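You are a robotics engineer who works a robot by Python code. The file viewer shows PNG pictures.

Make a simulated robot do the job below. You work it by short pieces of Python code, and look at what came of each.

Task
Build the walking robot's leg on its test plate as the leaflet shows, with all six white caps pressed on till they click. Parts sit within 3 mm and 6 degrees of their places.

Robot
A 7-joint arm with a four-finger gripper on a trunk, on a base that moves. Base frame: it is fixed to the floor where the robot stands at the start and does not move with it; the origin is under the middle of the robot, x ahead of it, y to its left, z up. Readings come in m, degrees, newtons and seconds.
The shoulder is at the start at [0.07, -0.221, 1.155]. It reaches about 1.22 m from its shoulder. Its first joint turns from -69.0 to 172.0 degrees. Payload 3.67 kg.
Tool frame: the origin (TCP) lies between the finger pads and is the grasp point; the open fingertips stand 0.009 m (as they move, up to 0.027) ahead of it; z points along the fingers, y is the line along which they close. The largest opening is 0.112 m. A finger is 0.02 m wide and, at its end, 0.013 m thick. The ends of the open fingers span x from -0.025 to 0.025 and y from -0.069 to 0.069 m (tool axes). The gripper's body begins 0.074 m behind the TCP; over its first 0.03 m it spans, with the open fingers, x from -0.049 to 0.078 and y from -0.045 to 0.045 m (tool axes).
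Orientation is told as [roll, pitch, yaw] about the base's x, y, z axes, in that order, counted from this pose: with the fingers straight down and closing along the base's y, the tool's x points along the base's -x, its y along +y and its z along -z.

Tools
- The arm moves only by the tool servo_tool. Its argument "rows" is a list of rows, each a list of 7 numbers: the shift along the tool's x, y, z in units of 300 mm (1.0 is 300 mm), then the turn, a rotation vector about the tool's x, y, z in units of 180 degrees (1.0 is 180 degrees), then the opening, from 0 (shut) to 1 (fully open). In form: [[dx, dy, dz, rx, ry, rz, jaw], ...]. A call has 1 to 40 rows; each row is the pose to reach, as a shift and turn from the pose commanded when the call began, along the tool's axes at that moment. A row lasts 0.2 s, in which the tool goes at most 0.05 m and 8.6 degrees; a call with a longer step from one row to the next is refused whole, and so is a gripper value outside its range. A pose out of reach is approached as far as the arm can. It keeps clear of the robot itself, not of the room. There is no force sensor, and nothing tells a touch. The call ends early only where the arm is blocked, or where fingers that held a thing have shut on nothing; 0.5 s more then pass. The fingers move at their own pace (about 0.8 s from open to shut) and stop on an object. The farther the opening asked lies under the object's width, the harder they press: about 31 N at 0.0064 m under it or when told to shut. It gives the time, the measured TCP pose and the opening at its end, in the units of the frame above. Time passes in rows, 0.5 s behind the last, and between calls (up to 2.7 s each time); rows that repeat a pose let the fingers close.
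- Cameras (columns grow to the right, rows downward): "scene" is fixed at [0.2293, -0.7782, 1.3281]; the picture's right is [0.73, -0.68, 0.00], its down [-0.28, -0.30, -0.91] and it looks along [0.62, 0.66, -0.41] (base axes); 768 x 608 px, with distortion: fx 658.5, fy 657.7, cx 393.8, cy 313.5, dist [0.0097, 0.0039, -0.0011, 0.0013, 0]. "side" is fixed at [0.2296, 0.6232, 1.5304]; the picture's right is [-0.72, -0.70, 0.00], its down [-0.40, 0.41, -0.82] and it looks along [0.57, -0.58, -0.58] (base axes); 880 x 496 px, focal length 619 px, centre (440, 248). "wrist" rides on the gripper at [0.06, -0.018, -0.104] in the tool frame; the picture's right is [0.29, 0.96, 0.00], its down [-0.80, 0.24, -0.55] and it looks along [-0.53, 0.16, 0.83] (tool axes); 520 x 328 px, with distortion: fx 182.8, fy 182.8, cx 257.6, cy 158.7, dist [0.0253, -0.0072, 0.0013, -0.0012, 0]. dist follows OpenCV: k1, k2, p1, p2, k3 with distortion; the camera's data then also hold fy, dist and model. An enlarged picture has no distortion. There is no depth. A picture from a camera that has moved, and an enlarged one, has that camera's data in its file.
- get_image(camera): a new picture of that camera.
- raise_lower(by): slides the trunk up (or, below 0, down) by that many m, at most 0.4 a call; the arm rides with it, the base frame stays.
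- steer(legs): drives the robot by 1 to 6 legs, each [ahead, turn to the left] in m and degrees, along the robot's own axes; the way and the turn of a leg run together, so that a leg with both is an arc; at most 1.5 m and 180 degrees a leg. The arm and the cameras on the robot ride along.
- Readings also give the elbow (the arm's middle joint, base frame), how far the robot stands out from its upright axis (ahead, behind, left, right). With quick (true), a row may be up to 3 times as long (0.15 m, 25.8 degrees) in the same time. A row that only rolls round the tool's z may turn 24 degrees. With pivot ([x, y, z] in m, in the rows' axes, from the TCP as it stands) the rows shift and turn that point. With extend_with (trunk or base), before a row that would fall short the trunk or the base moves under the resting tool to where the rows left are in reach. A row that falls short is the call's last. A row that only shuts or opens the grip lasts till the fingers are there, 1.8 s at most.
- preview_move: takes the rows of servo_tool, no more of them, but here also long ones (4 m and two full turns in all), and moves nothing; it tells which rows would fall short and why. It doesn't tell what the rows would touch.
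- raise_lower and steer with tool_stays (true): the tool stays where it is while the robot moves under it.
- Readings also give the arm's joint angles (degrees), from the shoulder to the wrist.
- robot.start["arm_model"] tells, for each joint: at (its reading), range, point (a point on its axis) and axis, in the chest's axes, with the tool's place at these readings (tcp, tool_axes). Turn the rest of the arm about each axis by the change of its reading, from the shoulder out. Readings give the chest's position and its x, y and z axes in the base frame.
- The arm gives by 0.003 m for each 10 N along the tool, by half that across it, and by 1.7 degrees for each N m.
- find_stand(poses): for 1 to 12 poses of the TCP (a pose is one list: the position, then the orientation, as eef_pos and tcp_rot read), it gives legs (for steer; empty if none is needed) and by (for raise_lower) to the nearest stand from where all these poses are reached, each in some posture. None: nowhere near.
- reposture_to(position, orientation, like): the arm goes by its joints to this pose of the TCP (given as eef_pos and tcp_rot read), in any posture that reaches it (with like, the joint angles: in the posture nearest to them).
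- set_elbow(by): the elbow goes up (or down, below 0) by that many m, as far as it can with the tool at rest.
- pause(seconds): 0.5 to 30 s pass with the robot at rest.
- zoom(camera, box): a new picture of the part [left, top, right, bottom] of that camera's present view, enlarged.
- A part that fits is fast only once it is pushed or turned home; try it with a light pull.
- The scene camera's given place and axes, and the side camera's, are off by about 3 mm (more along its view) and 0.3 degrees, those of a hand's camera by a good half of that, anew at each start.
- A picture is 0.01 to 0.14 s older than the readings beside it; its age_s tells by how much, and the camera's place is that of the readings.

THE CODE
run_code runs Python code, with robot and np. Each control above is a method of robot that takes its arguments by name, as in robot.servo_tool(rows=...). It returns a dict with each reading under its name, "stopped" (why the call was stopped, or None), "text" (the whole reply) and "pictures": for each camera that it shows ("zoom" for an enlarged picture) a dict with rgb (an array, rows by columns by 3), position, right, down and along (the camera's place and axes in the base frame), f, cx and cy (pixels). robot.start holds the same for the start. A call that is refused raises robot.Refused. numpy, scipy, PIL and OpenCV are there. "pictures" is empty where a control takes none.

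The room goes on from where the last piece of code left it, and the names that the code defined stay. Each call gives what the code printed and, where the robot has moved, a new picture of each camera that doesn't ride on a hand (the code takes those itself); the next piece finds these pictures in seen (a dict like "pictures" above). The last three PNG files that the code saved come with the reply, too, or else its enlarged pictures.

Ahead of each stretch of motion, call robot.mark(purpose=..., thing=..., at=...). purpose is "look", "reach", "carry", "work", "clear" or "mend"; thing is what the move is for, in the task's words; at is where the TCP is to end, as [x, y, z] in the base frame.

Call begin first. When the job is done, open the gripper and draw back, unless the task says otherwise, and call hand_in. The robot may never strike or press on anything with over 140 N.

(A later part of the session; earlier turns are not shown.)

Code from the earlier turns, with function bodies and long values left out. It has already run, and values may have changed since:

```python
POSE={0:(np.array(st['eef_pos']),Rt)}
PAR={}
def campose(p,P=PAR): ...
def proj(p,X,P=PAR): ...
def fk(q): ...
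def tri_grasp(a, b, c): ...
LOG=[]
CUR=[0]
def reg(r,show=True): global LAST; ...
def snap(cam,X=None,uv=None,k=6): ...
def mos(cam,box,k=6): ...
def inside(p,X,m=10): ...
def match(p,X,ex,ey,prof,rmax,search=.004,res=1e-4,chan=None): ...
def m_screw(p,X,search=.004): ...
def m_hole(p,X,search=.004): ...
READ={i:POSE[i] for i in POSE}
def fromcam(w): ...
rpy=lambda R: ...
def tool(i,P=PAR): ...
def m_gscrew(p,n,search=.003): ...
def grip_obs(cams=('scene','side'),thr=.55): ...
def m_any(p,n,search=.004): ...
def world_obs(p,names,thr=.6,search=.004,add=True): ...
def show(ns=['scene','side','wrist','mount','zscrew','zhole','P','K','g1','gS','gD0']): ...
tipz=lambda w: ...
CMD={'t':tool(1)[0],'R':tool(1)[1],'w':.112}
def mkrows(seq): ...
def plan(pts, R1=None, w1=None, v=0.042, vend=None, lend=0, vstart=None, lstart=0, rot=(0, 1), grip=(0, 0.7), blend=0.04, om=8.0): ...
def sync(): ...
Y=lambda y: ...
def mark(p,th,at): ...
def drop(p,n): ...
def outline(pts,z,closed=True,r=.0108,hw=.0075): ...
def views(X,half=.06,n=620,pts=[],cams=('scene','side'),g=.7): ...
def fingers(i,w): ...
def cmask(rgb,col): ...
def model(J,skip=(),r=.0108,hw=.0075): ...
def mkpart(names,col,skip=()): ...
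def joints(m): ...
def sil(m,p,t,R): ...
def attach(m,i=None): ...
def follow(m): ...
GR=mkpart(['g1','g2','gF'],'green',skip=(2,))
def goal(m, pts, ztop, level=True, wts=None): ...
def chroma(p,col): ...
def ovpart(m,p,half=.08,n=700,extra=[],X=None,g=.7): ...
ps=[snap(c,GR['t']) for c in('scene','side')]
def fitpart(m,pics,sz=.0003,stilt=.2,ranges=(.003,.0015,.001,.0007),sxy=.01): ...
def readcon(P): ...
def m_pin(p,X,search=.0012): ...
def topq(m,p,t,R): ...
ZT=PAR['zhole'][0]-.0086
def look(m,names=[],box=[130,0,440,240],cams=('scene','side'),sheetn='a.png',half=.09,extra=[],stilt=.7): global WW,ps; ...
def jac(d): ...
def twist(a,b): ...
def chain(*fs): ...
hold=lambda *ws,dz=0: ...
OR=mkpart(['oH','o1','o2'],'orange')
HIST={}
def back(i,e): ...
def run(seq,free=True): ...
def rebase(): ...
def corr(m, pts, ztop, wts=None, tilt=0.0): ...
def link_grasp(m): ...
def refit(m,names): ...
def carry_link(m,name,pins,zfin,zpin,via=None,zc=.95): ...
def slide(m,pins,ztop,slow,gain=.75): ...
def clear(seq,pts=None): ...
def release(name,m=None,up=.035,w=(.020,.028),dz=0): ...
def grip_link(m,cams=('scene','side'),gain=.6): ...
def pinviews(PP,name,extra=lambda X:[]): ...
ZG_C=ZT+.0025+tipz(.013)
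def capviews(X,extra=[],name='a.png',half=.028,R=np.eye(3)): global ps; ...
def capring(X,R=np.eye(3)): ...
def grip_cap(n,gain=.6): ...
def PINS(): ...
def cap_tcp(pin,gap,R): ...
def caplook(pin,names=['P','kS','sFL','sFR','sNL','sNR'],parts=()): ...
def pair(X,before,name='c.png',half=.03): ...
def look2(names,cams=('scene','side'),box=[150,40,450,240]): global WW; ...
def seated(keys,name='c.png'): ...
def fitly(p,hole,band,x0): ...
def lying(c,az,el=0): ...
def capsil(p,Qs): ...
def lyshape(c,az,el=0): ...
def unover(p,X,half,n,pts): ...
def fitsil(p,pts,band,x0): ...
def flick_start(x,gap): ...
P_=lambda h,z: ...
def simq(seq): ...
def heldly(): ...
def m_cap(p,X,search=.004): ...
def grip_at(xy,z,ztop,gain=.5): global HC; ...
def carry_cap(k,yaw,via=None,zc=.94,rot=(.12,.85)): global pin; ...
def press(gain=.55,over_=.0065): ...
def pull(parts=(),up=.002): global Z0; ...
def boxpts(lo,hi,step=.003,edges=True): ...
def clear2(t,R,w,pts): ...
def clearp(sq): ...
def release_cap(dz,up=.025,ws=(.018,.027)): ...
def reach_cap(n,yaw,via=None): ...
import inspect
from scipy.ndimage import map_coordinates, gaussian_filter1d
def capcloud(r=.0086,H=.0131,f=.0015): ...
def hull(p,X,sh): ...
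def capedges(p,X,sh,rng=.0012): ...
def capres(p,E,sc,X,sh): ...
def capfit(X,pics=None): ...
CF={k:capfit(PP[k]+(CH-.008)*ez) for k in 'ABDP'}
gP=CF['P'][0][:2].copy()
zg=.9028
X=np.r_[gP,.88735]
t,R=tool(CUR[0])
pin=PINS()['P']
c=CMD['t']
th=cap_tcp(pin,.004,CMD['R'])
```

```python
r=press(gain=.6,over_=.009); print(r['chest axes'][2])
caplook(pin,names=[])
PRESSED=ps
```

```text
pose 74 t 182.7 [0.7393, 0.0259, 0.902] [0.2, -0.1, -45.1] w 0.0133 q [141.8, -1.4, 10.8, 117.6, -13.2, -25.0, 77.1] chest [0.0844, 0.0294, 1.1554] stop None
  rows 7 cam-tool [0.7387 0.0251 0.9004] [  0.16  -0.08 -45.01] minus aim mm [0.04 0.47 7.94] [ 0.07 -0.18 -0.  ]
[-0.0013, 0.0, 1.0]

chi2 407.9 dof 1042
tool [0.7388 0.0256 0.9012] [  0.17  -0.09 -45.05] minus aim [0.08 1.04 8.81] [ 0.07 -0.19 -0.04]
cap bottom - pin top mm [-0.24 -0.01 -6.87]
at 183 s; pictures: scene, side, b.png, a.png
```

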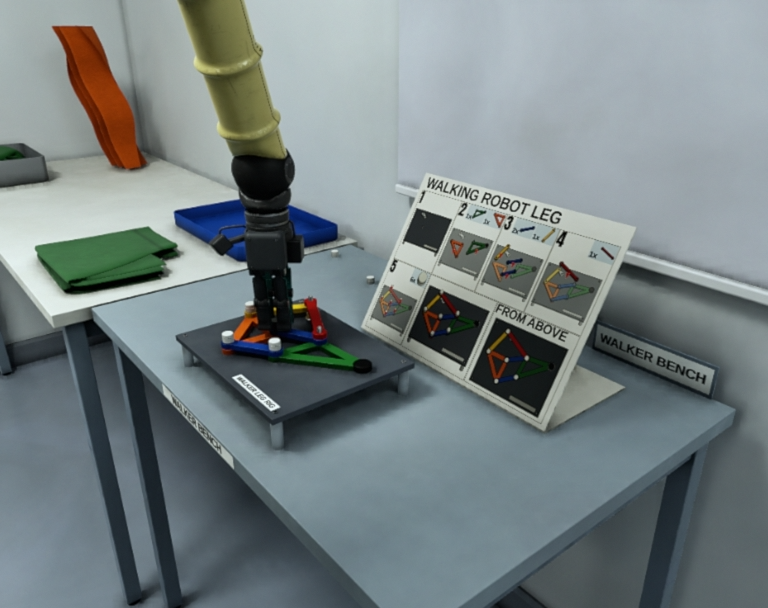

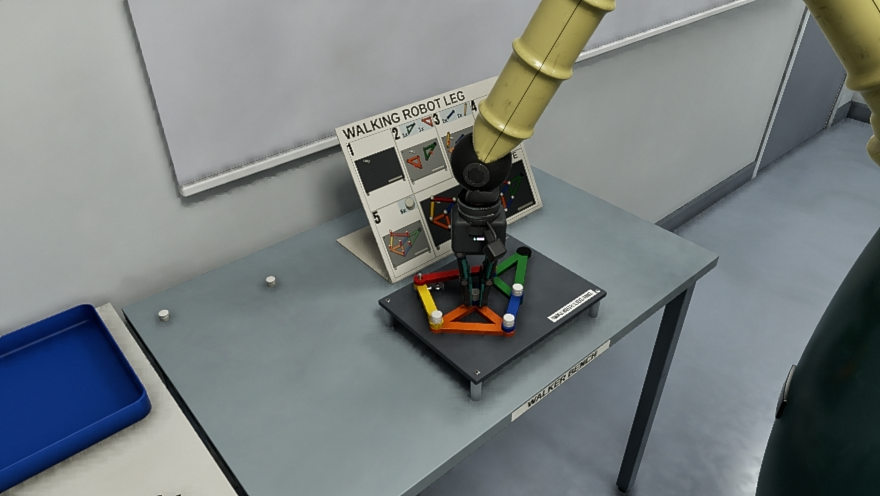

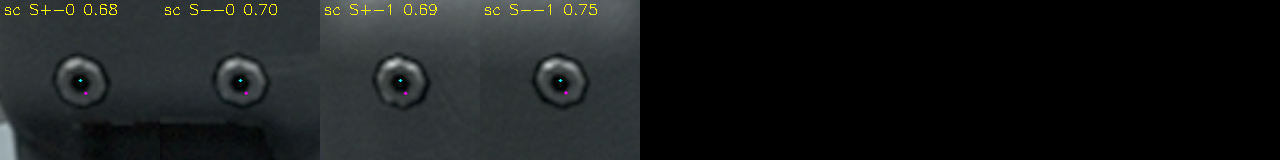

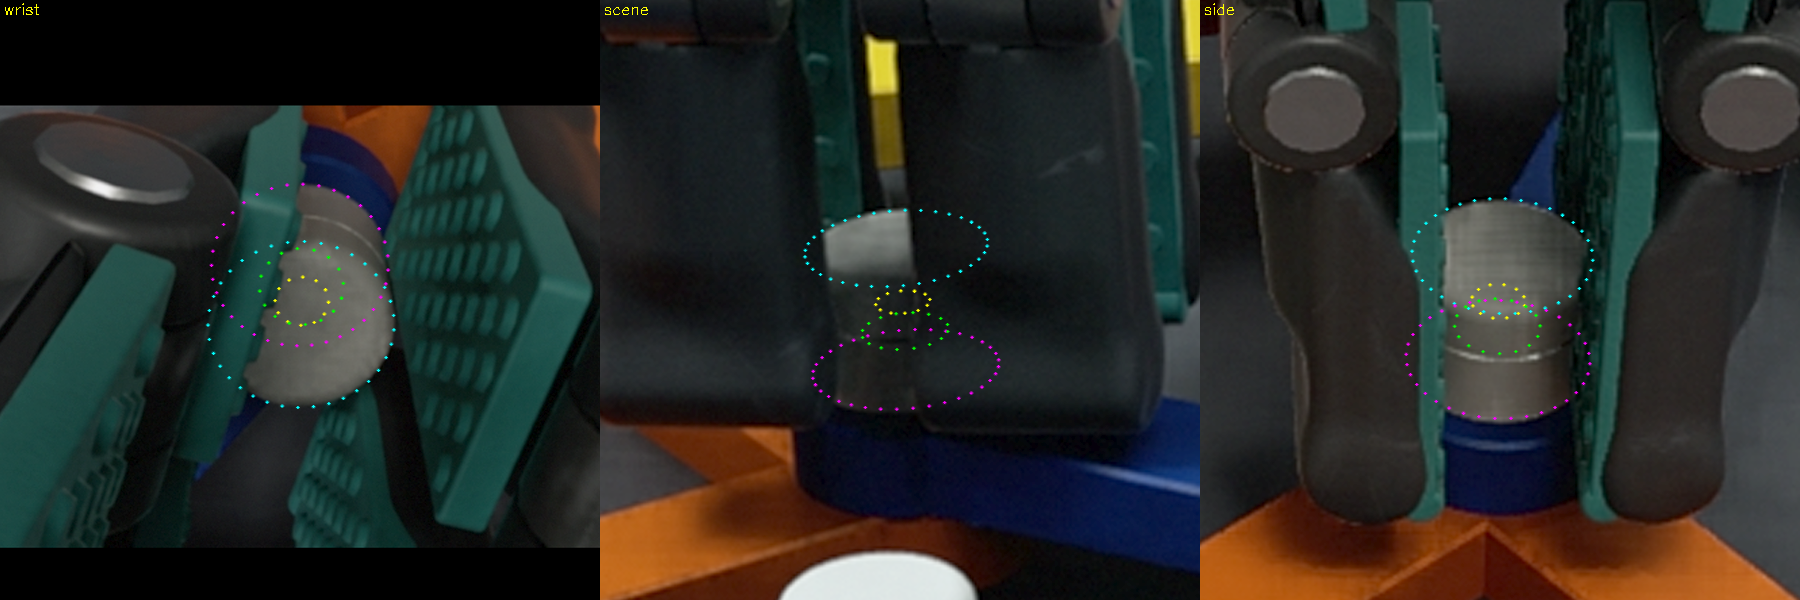

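```python
def seam(p,xy,z0):
    # height of the cap's bright seam, on the side that faces the camera
    t,_=campose(p); a0=np.arctan2(*(t[:2]-xy)[::-1]); zs=np.linspace(z0-.003,z0+.004,141); im=p['rgb'].astype(float).mean(2); v=[]
    a=a0+np.linspace(-.5,.5,21)
    for z in zs:
        U=proj(p,np.c_[xy[0]+.0085*np.cos(a),xy[1]+.0085*np.sin(a),np.full(len(a),z)]); v.append(map_coordinates(im,[U[:,1],U[:,0]],order=1).mean())
    v=np.array(v); g=gaussian_filter1d(v,3)-gaussian_filter1d(v,12); return round(zs[g.argmax()]*1000,2)
s0=seam(snap('side',pin),gP,.8803)
pull((),up=.004); print(LAST['chest axes'][2])
print('seam pressed',s0,'pulled',seam(snap('side',pin),gP,.8803),'B',seam(snap('side',CF['B'][0]),CF['B'][0][:2],.8803),'D',seam(snap('side',CF['D'][0]),CF['D'][0][:2],.8803),'P loose',seam(CF['P'][1][1][0],gP,.8803))
```

```text
pose 75 t 183.9 [0.738, 0.0246, 0.906] [0.1, -0.1, -45.1] w 0.0133 q [142.4, -0.9, 11.2, 117.8, -14.5, -25.7, 78.3] chest [0.0856, 0.0271, 1.1548] stop None
  rows 4 cam-tool [0.7388 0.0247 0.9058] [  0.1   -0.04 -45.19] minus aim mm [0.12 0.09 0.59] [ 0.06 -0.11 -0.17]
chi2 410.7 dof 1056
hand lift mm 4.069002646232334
[0.0, -0.0004, 1.0]
seam pressed 880.35 pulled 877.75 B 880.3 D 880.4 P loose 881.7
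at 184 s; pictures: scene, side, c.png
```

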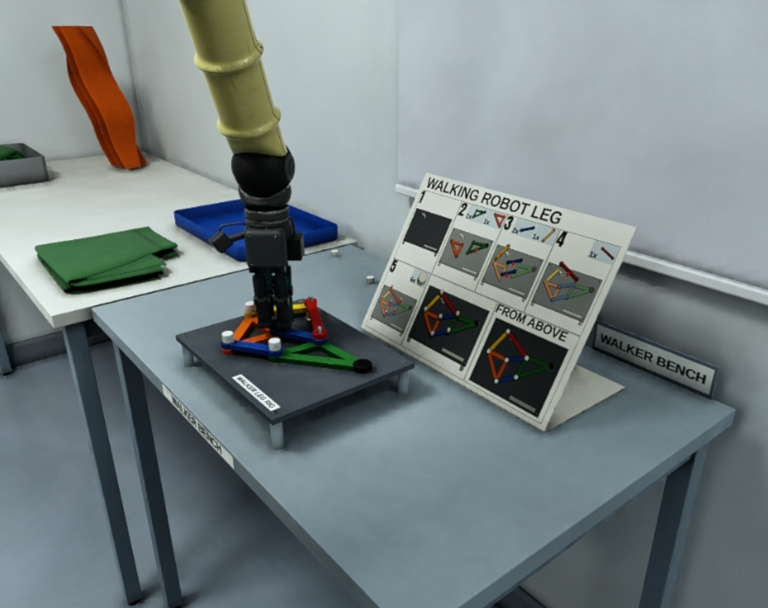

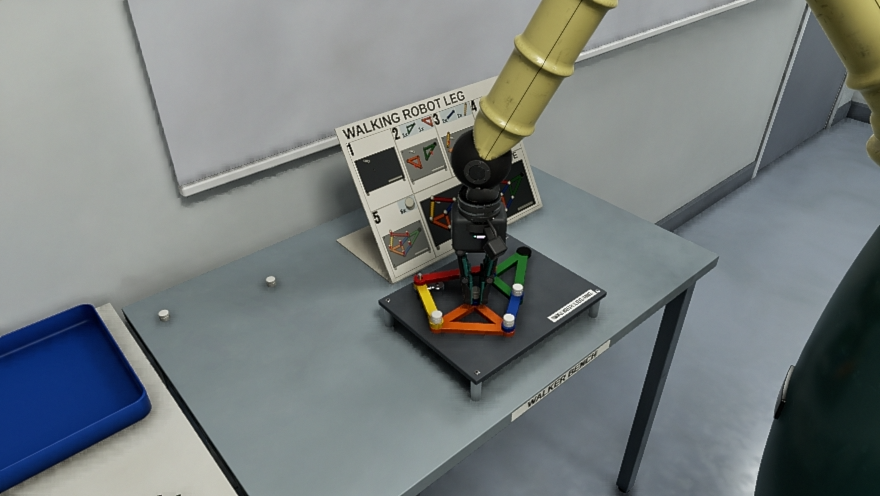

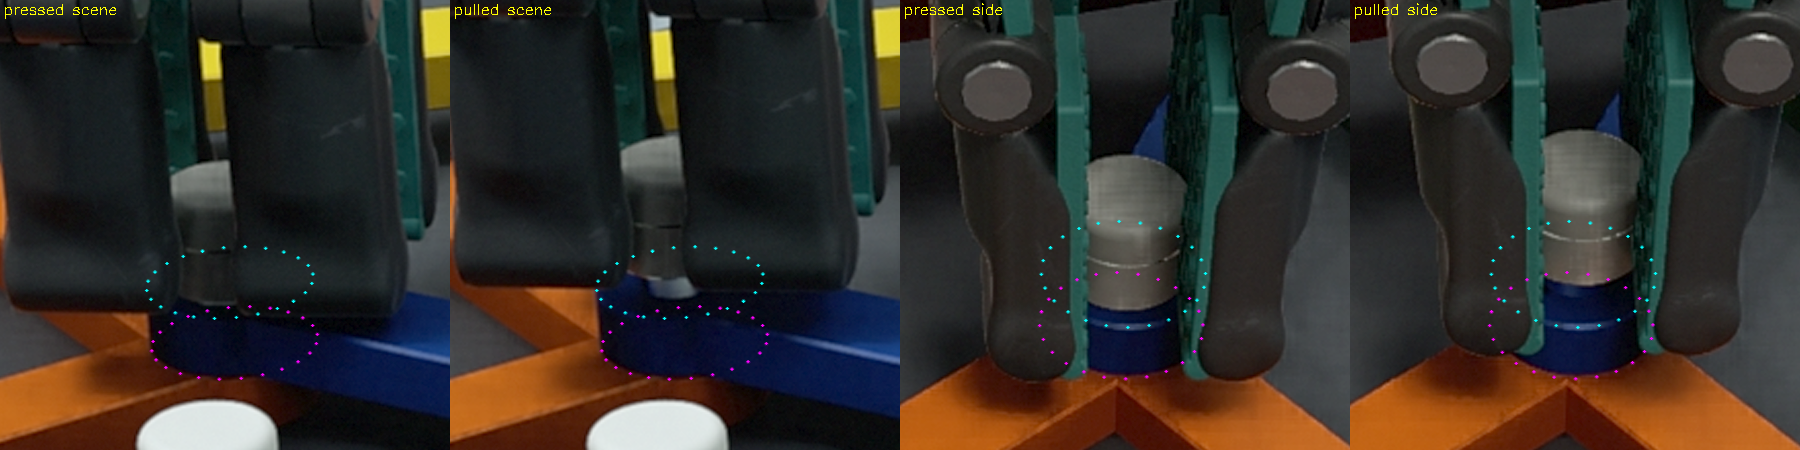

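```python
c=CMD['t'].copy(); print(c,tool(CUR[0])[0]); mark('mend','white cap',[*gP,.9012])
r=run(chain(lambda:plan([[c[0],c[1]+.0003,.9130]],v=.005),lambda:plan([[c[0],c[1]+.0003,.9012-.0085]],v=.0035,vstart=.001,lstart=.001)),False); print(r['chest axes'][2])
caplook(pin,names=[]); print('seam',seam(snap('side',pin),gP,.8803))
```

```text
[0.7387 0.0246 0.9052] [0.7385 0.0245 0.9053]
pose 76 t 185.9 [0.739, 0.026, 0.9003] [0.2, -0.2, -45.2] w 0.0133 q [141.8, -1.2, 11.0, 117.6, -14.1, -25.0, 78.0] chest [0.0829, 0.0267, 1.1546] stop None
  rows 9 cam-tool [0.7392 0.0262 0.9007] [  0.29  -0.21 -45.19] minus aim mm [0.57 1.31 7.97] [ 0.08 -0.36 -0.18]
[-0.0012, -0.0002, 1.0]

chi2 412.0 dof 1070
tool [0.7393 0.0261 0.9009] [  0.25  -0.2  -45.19] minus aim [0.61 1.25 8.19] [ 0.05 -0.32 -0.18]
cap bottom - pin top mm [ 0.33  0.5  -7.22]
seam 880.4
at 186 s; pictures: scene, side, b.png, a.png
```

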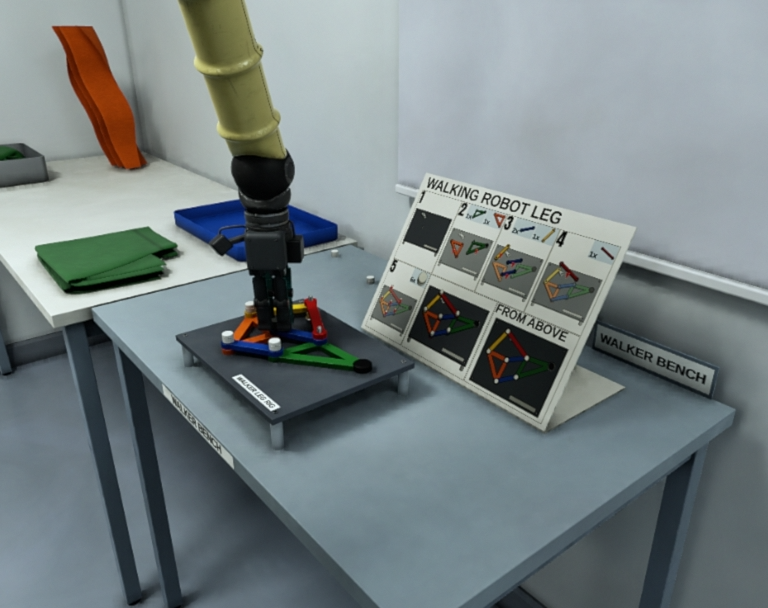

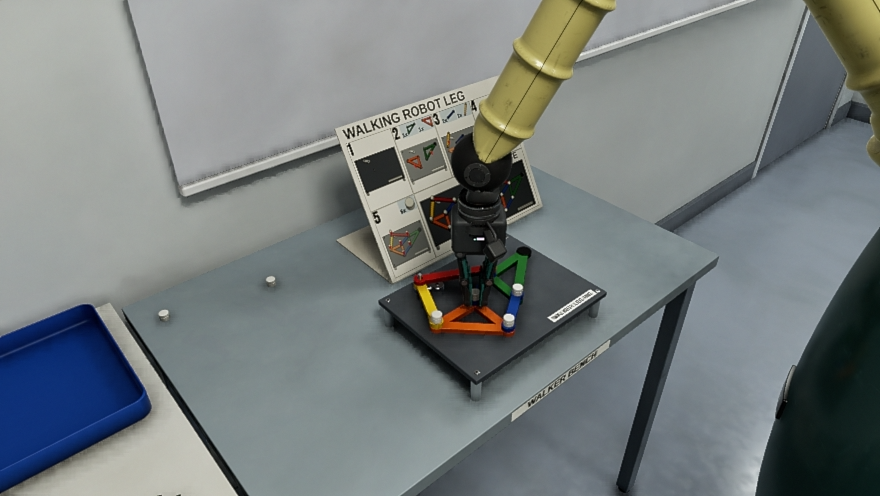

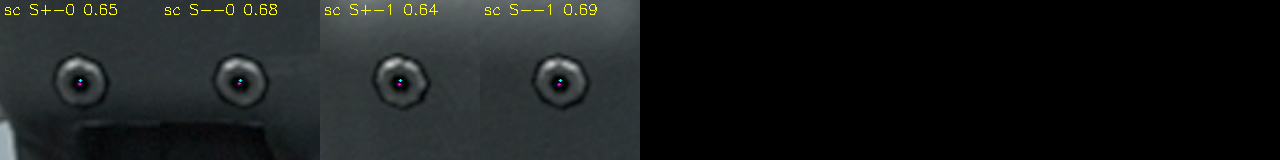

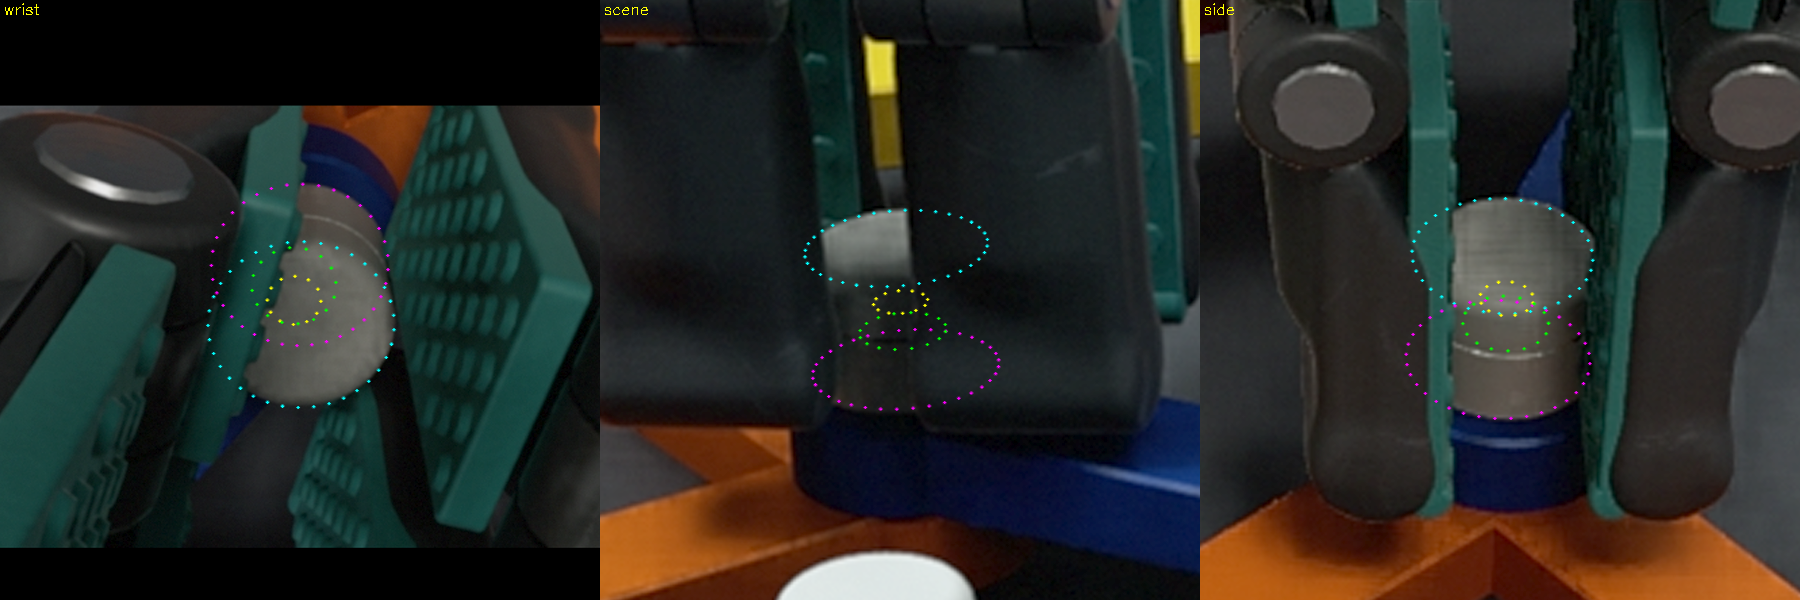

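```python
pull((),up=.0022); print(LAST['chest axes'][2]); print('seam',seam(snap('side',pin),gP,.8815))
```

```text
pose 77 t 186.7 [0.7391, 0.026, 0.9004] [0.0, 0.0, -45.3] w 0.0133 q [142.1, -1.2, 11.1, 117.8, -13.9, -25.2, 77.9] chest [0.0856, 0.0276, 1.153] stop None
  rows 3 cam-tool [0.7381 0.0257 0.9015] [  0.13  -0.02 -45.23] minus aim mm [-0.6   0.81 -1.56] [ 0.09 -0.11 -0.22]
chi2 416.4 dof 1084
hand lift mm 0.20359156674309986
[0.0007, 0.0, 1.0]
seam 880.4
at 187 s; pictures: scene, side, c.png
```

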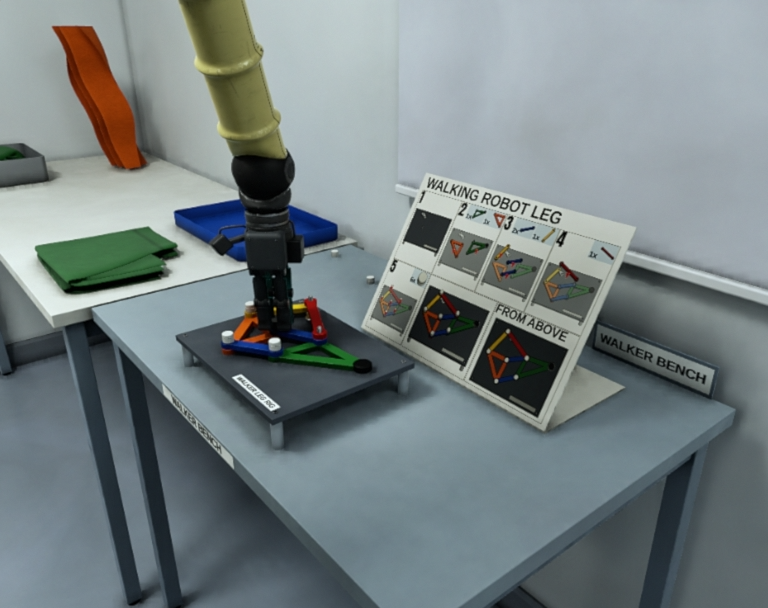

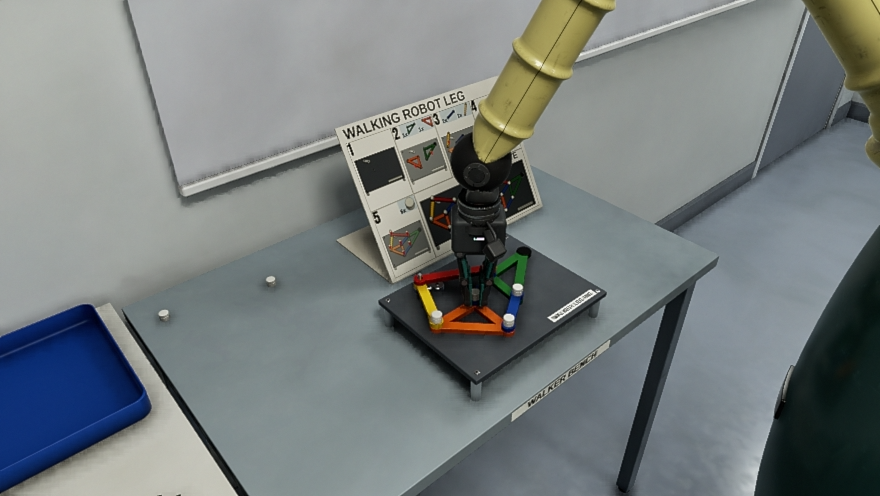

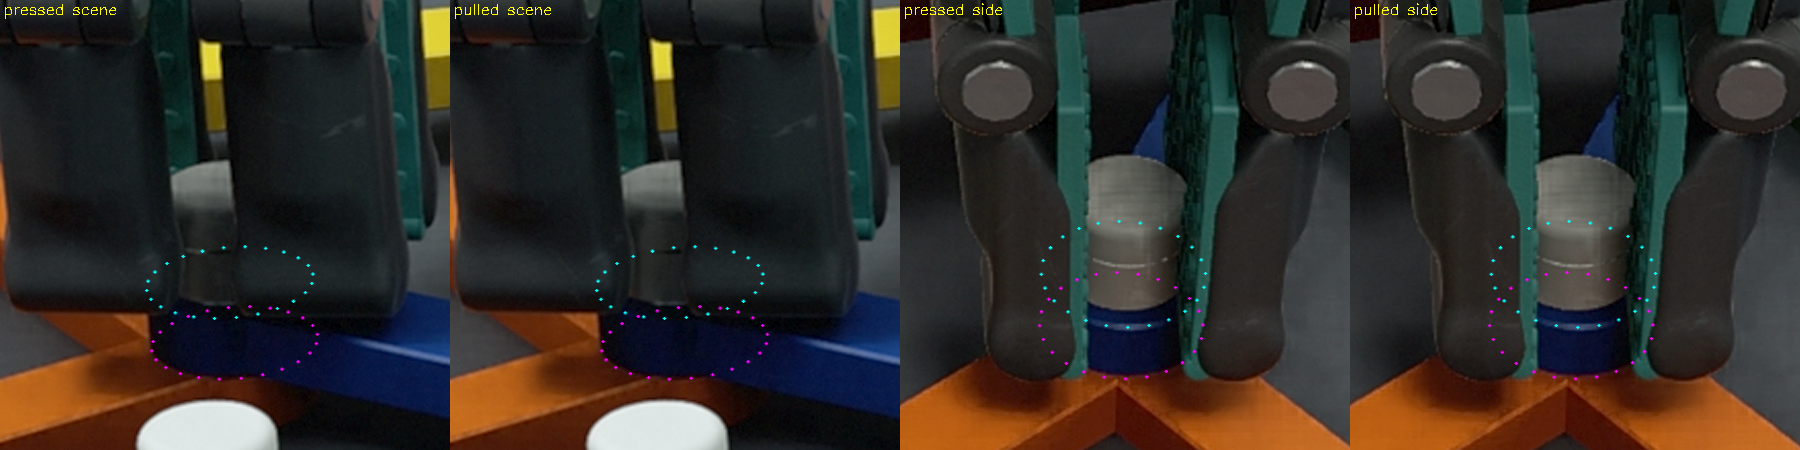

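```python
c=CMD['t'].copy(); W1=np.array([.88,.14,.96])
sq=chain(hold(.006,.018,.027,dz=-.003),lambda:plan([[c[0],c[1],.95],W1],w1=.029,vstart=.012,lstart=.008,grip=(0,.1),blend=.025))
print(clear(sq)); assert clear(sq)[0]>.012
mark('clear','white cap',W1); r=run(sq); rebase()
PP=PINS()
for k in 'ABDP': X,_,res=capfit(CF[k][0] if k!='P' else np.r_[gP,.8867]); print(k,(X*1000).round(2),res)
```

```text
(0.1201, 'fing', 11)
pose 78 t 190.0 [0.8785, 0.1404, 0.9597] [0.0, 0.0, -45.3] w 0.0295 q [135.1, -5.0, 15.4, 91.0, -10.5, -44.8, 77.8] chest [0.0847, 0.0267, 1.1549] stop None
  rows 12 cam-tool [0.8791 0.1402 0.9594] [  0.1   -0.02 -45.22] minus aim mm [-0.94  0.17 -0.6 ] [ 0.07 -0.09 -0.21]
rebase [ 0.02  0.13 -0.19] [-0.01 -0.01 -0.01]
A [744.89 108.73 886.61] 0.03500446257563497
B [659.3   35.83 886.64] 0.02958311043620353
D [696.81 -32.52 886.68] 0.02945799136605437
P [738.88  25.65 886.73] 0.02644999292676758
at 190 s; pictures: scene, side, 1825_zoom.png, 1826_zoom.png, 1827_zoom.png
```

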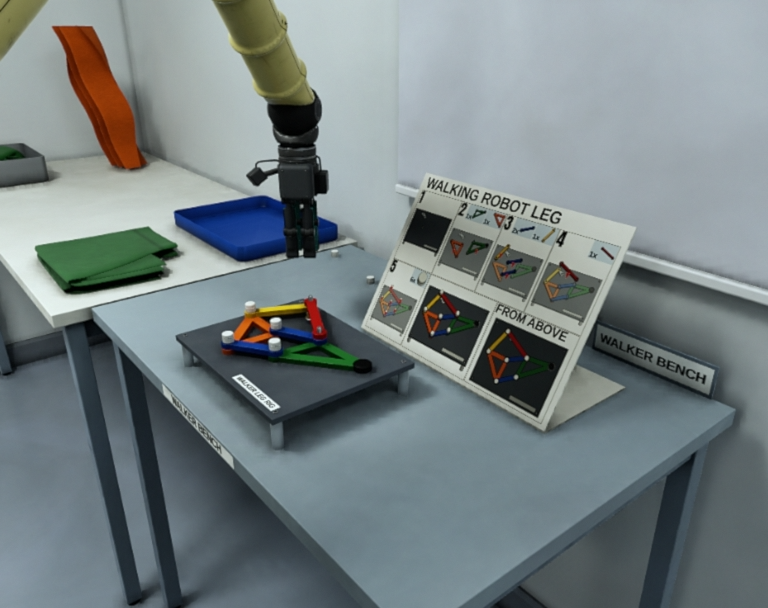

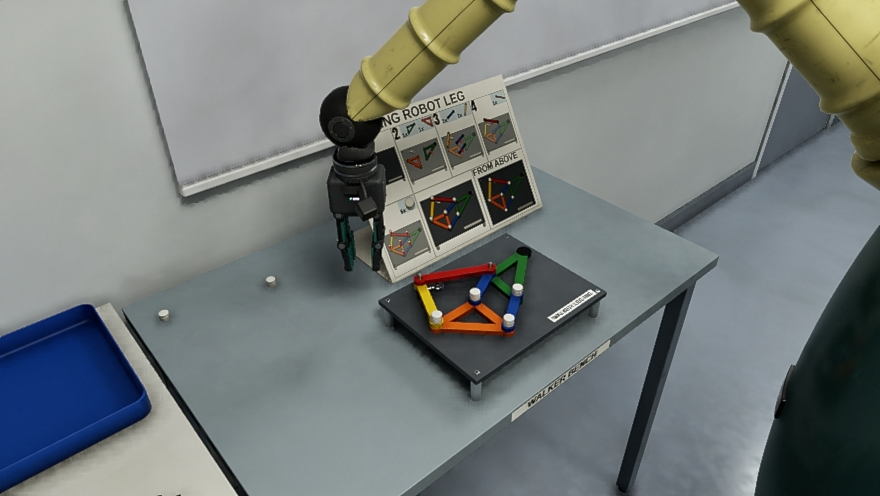

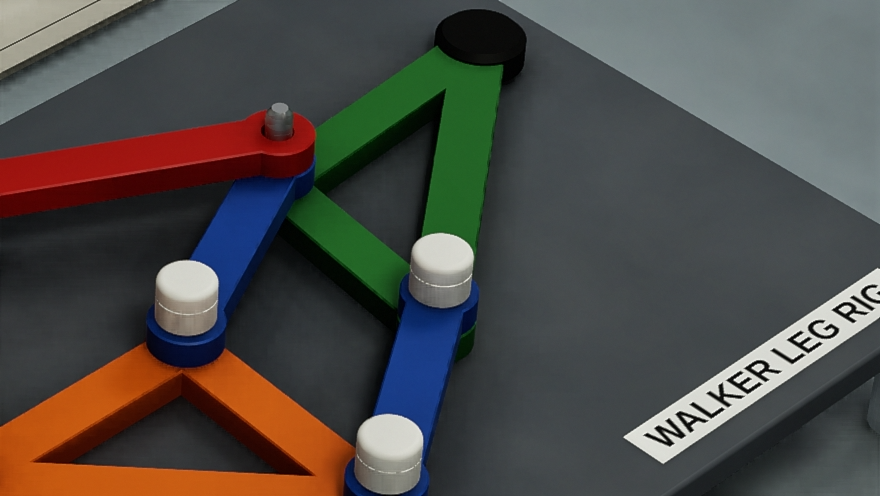

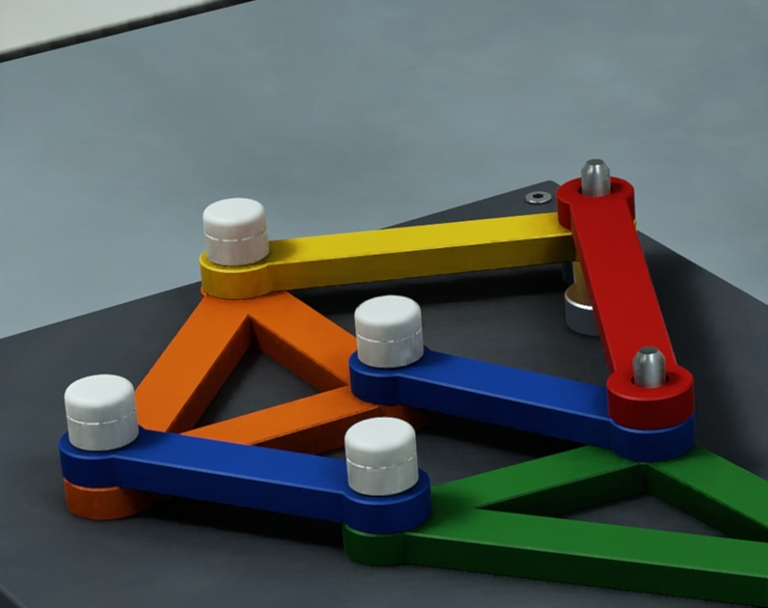

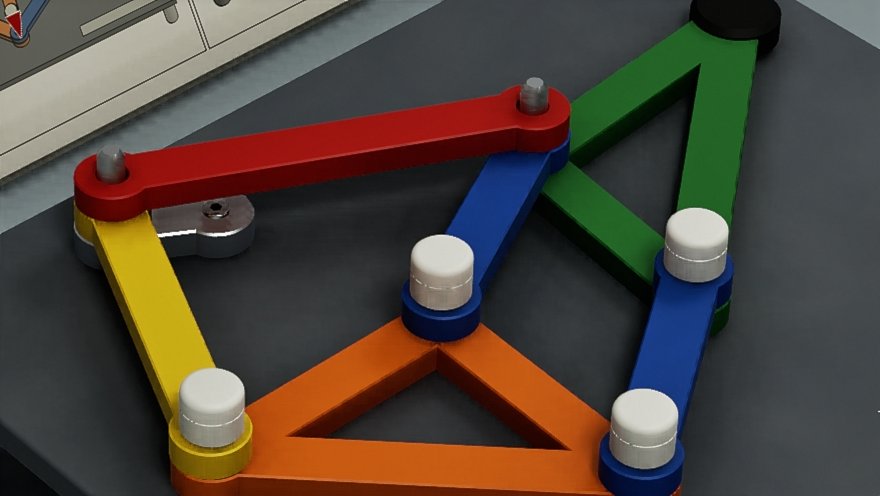

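```python
for n in('cB','cA'):
    X,D_,res=capfit(np.r_[PAR[n],ZT+.0138]); print(n,PAR[n],(X*1000).round(2),res,[len(q[1]) for q in D_])
refit(OR,'PAB'); refit(GR,'CDF')
mark('reach','white cap',[*PAR['cB'],ZG_C])
r=robot.steer(legs=[[.04,41.5]],tool_stays=True); print(r['text'])
i=reg(r); READ[i]=POSE[i]; POSE[i]=fromcam(robot.get_image(camera='wrist')['pictures']['wrist']); look2([]); HIST.clear(); sync(); HIST[i]=(CMD['t'],CMD['R'])
```

```text
cB [1.092  0.1991] [1092.13  199.51  814.43] 0.0737122067531295 [70, 77]
cA [1.1426 0.3823] [1143.3   383.05  814.39] 0.07811660732919098 [67, 83]
fit orange [-0.56 -0.45  0.03] [-0.01  0.03  0.88] [('scene', 164, 0.1, -0.08), ('side', 201, 0.12, -0.11)]
PAB [[-0.41, 0.35], [-0.85, 0.42], [-0.52, 0.09]] [0.8635 0.8631 0.863 ]
fit green [ 0.   -0.07  0.04] [-0.02  0.01  0.03] [('scene', 205, 0.08, -0.07), ('side', 185, 0.13, -0.12)]
CDF [[-0.72, -0.03], [-0.61, 0.45], [-1.36, -0.01]] [0.8635 0.863  0.8629]
time_s: 196.7
eef_pos: [0.8786, 0.143, 0.9587]
tcp_rot: [0.0, 0.2, -44.6]
width: 0.0295
joint angles: [156.8, 22.8, -27.3, 119.3, -15.3, -30.5, 76.1]
elbow: [0.6404, 0.0102, 1.577]
trunk travel left (down, up): [-0.603, 0.237]
robot x, y, heading: [0.1152, 0.053, 52.3]
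stands out: [0.606, 0.28, 0.3, 0.606]
chest position: [0.1199, 0.0479, 1.1544]
chest axes: [[0.6096, 0.7927, 0.0], [-0.7927, 0.6096, 0.0006], [0.0005, -0.0003, 1.0]]
pose 79 t 196.7 [0.8786, 0.143, 0.9587] [0.0, 0.2, -44.6] w 0.0295 q [156.8, 22.8, -27.3, 119.3, -15.3, -30.5, 76.1] chest [0.1199, 0.0479, 1.1544] stop None

chi2 427.3 dof 1098
tool [0.8781 0.1431 0.9588] [  0.02   0.14 -44.52] minus aim [-1.89  2.96 -0.99]
at 197 s; pictures: scene, side, b.png
```

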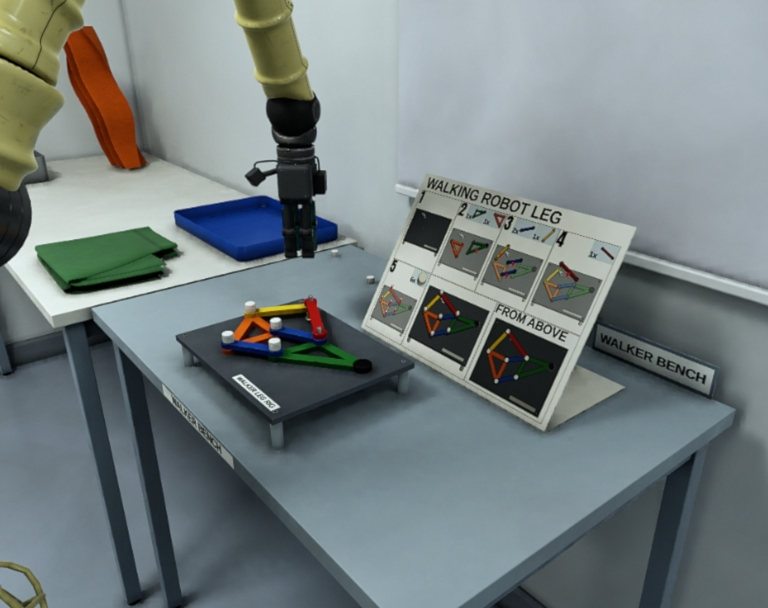

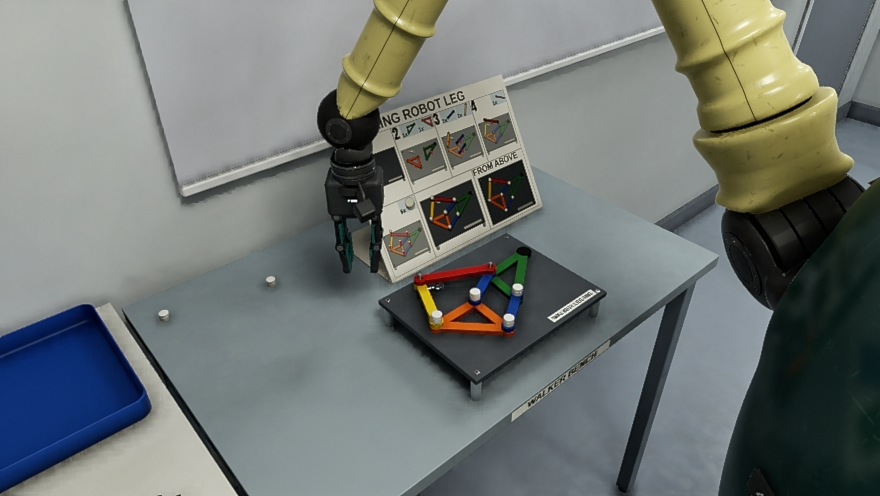

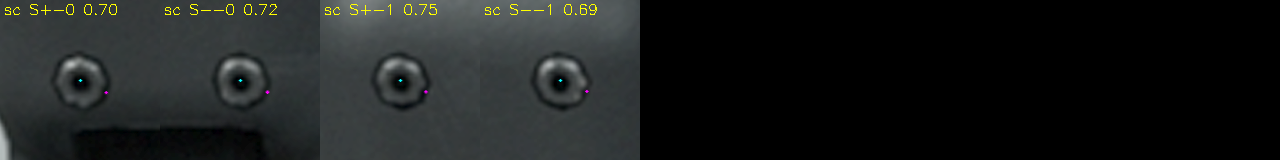

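```python
PAR['cB'][:]=[1.0921,.1994]; PAR['cA'][:]=[1.1432,.3829]
gB=np.array([1.0921,.1994]); gA=np.array([1.1432,.3829])
sq=[(np.array(p),Y(-45),.029) for p in([*gB,.94],[*gB,ZG_C],[*gB,.94],[.88,.14,.95],[.7687,-.047,.95],[.7687,-.047,.9],[.88,.14,.95],[*gA,.94],[*gA,ZG_C],[*gA,.94],[.833,.06,.95])]
print(robot.preview_move(rows=mkrows(sq))['text'] if False else '')
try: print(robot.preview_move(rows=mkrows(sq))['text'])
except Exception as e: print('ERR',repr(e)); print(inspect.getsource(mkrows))
print(clear(plan([[*gB,.945],[*gB,ZG_C]],Y(-45))),clear(plan([[*gA,.945],[*gA,ZG_C]],Y(-45))))
```

```text
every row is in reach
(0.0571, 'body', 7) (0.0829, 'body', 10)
at 197 s; pictures: scene, side
```

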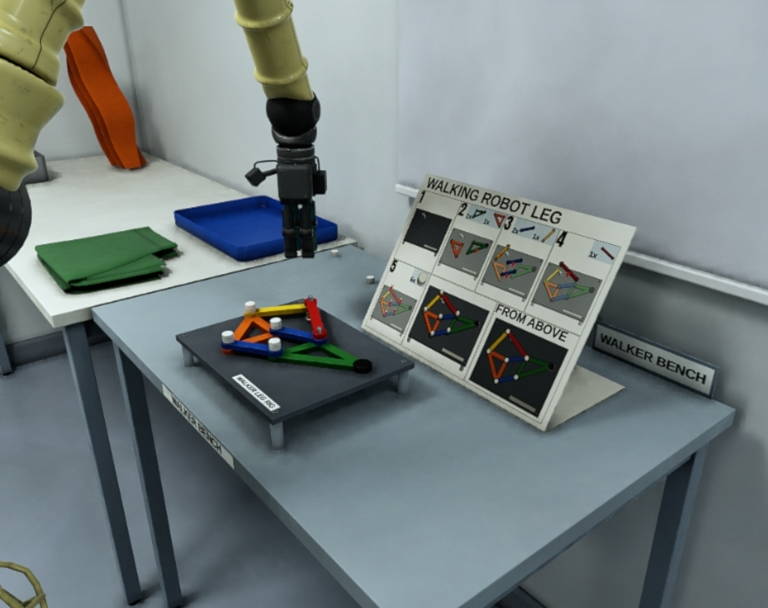

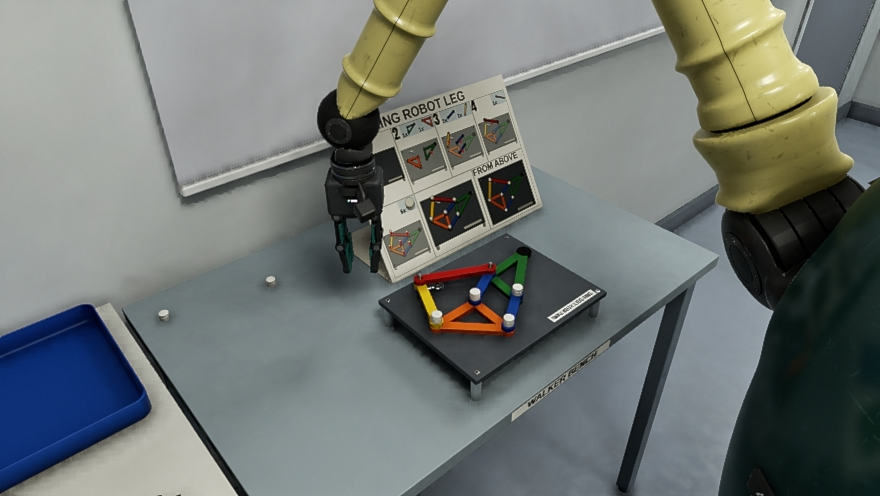

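```python
reach_cap('cB',-45,via=[[*gB,.905]])
```

```text
(0.0571, 'body', 8)
pose 80 t 199.8 [1.0942, 0.2009, 0.8303] [0.0, 0.1, -45.1] w 0.0295 q [129.8, 34.2, -15.6, 83.2, -12.5, -39.8, 70.7] chest [0.1197, 0.048, 1.1528] stop None
  rows 12 cam-tool [1.0937 0.1998 0.8302] [  0.05  -0.06 -45.06] minus aim mm [ 1.63  0.43 -1.73] [-0.   -0.08 -0.06]
[0.0008, -0.0002, 1.0]

chi2 431.1 dof 1112
tool [1.094  0.2003 0.8307] [  0.03   0.01 -45.08] minus aim [ 1.91  0.95 -1.26]
cap in tool [ 0.5 -2.4 17.2]
at 200 s; pictures: scene, side, b.png, a.png
```

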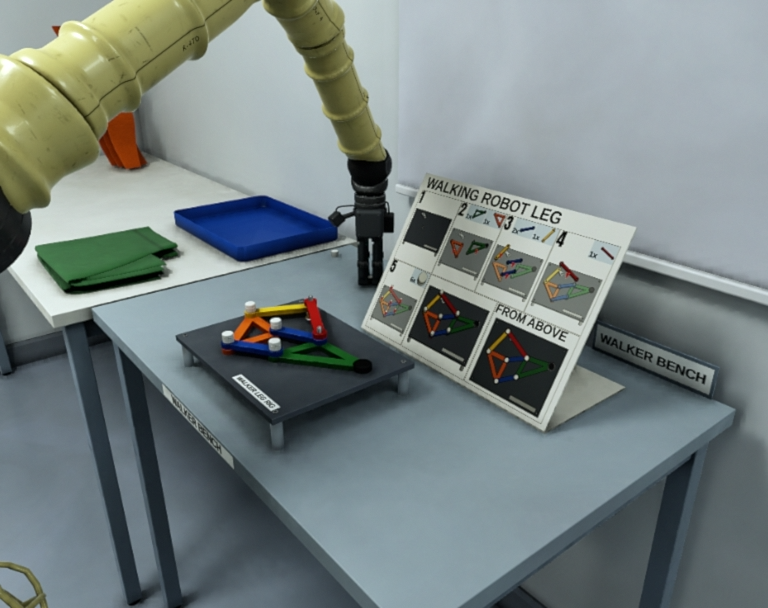

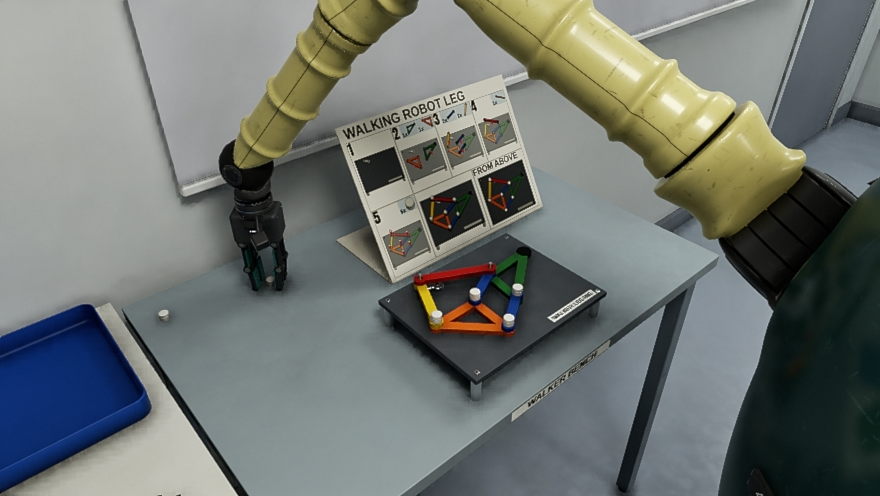

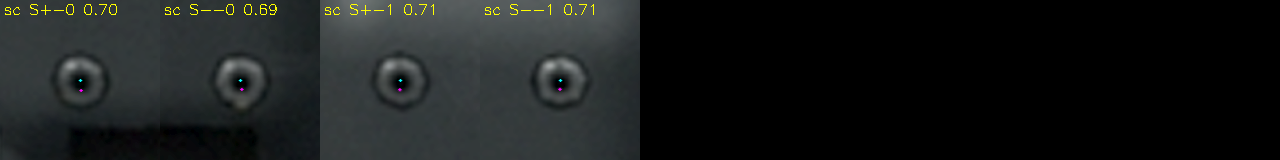

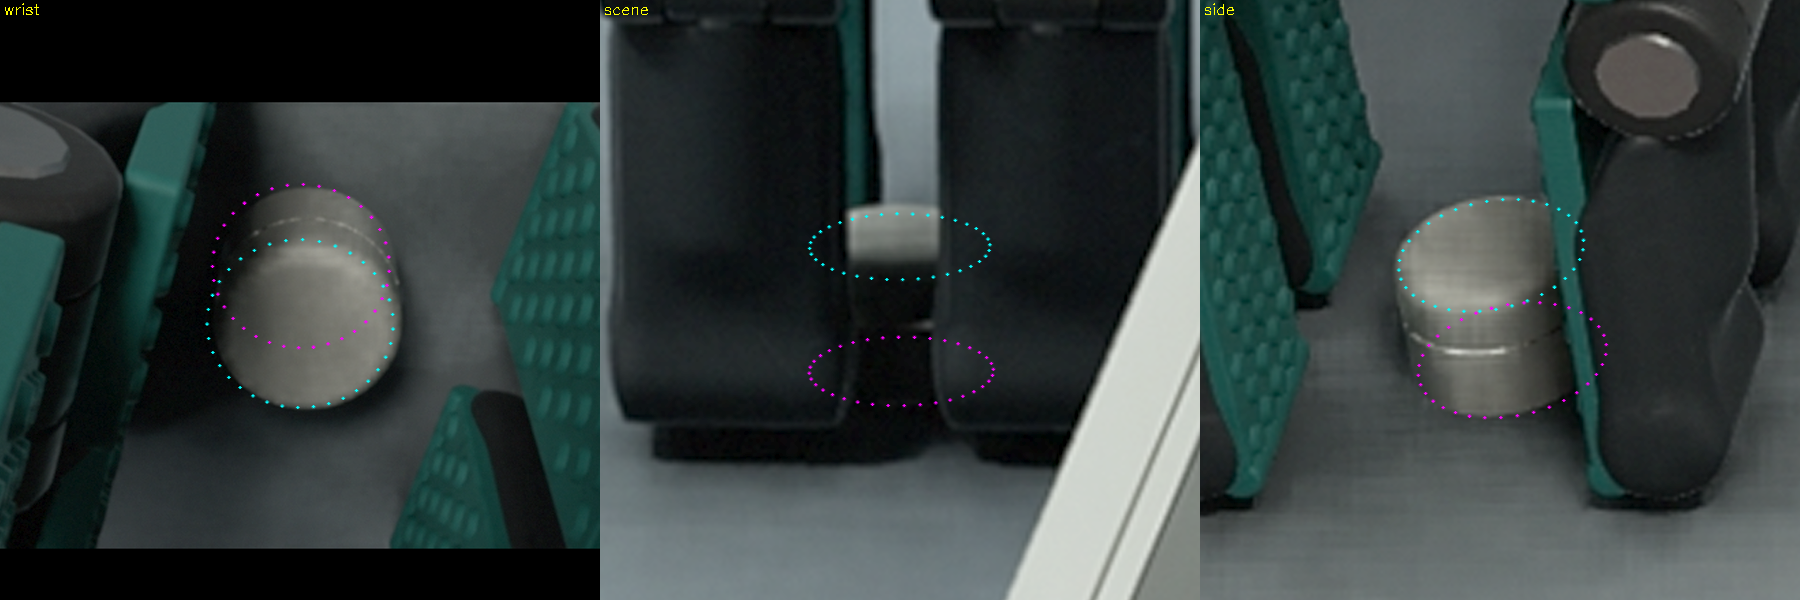

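```python
grip_at(gB,ZG_C,PAR['zcap'][0],gain=.8)
carry_cap('C',-45,via=[[*gB,.915],[.875,.125,.955]],zc=.95)
caplook(pin,names=['sFR','sNR'],parts=(GR,))
```

```text
pose 81 t 201.1 [1.0911, 0.1994, 0.8308] [0.0, 0.1, -45.1] w 0.0135 q [129.8, 34.2, -15.6, 83.5, -12.5, -39.6, 70.8] chest [0.1196, 0.0479, 1.1528] stop None
  rows 4 cam-tool [1.0919 0.2005 0.83  ] [  0.04   0.13 -45.05] minus aim mm [ 1.31  1.83 -0.18] [ 0.11  0.06 -0.05]
chi2 434.8 dof 1126
HC [0.     0.     0.0159]
rebase [ 0.9   0.55 -0.67] [ 0.02 -0.   -0.02]
(0.0575, 'body', 1)
pose 82 t 205.1 [0.7688, -0.0469, 0.9221] [-0.1, 0.2, -45.1] w 0.0135 q [167.2, 25.2, -50.4, 137.6, -19.7, -15.8, 61.9] chest [0.1195, 0.0481, 1.1543] stop None
  rows 18 cam-tool [ 0.7685 -0.0465  0.9223] [ -0.05   0.12 -45.07] minus aim mm [-0.24  0.55  0.84] [ 0.04  0.12 -0.07]
sFR 0.5 [-3.   2.9]; 
chi2 436.2 dof 1140
tool [ 0.7683 -0.0464  0.9223] [ -0.07   0.14 -45.09] minus aim [-0.37  0.65  0.84] [ 0.05  0.15 -0.09]
fit green [0.14 0.24 0.01] [ 0.    0.   -0.14] [('wrist', 147, 0.08, -0.07)]
cap bottom - pin top mm [-0.41  0.66  3.64]
at 205 s; pictures: scene, side, b.png, a.png
```

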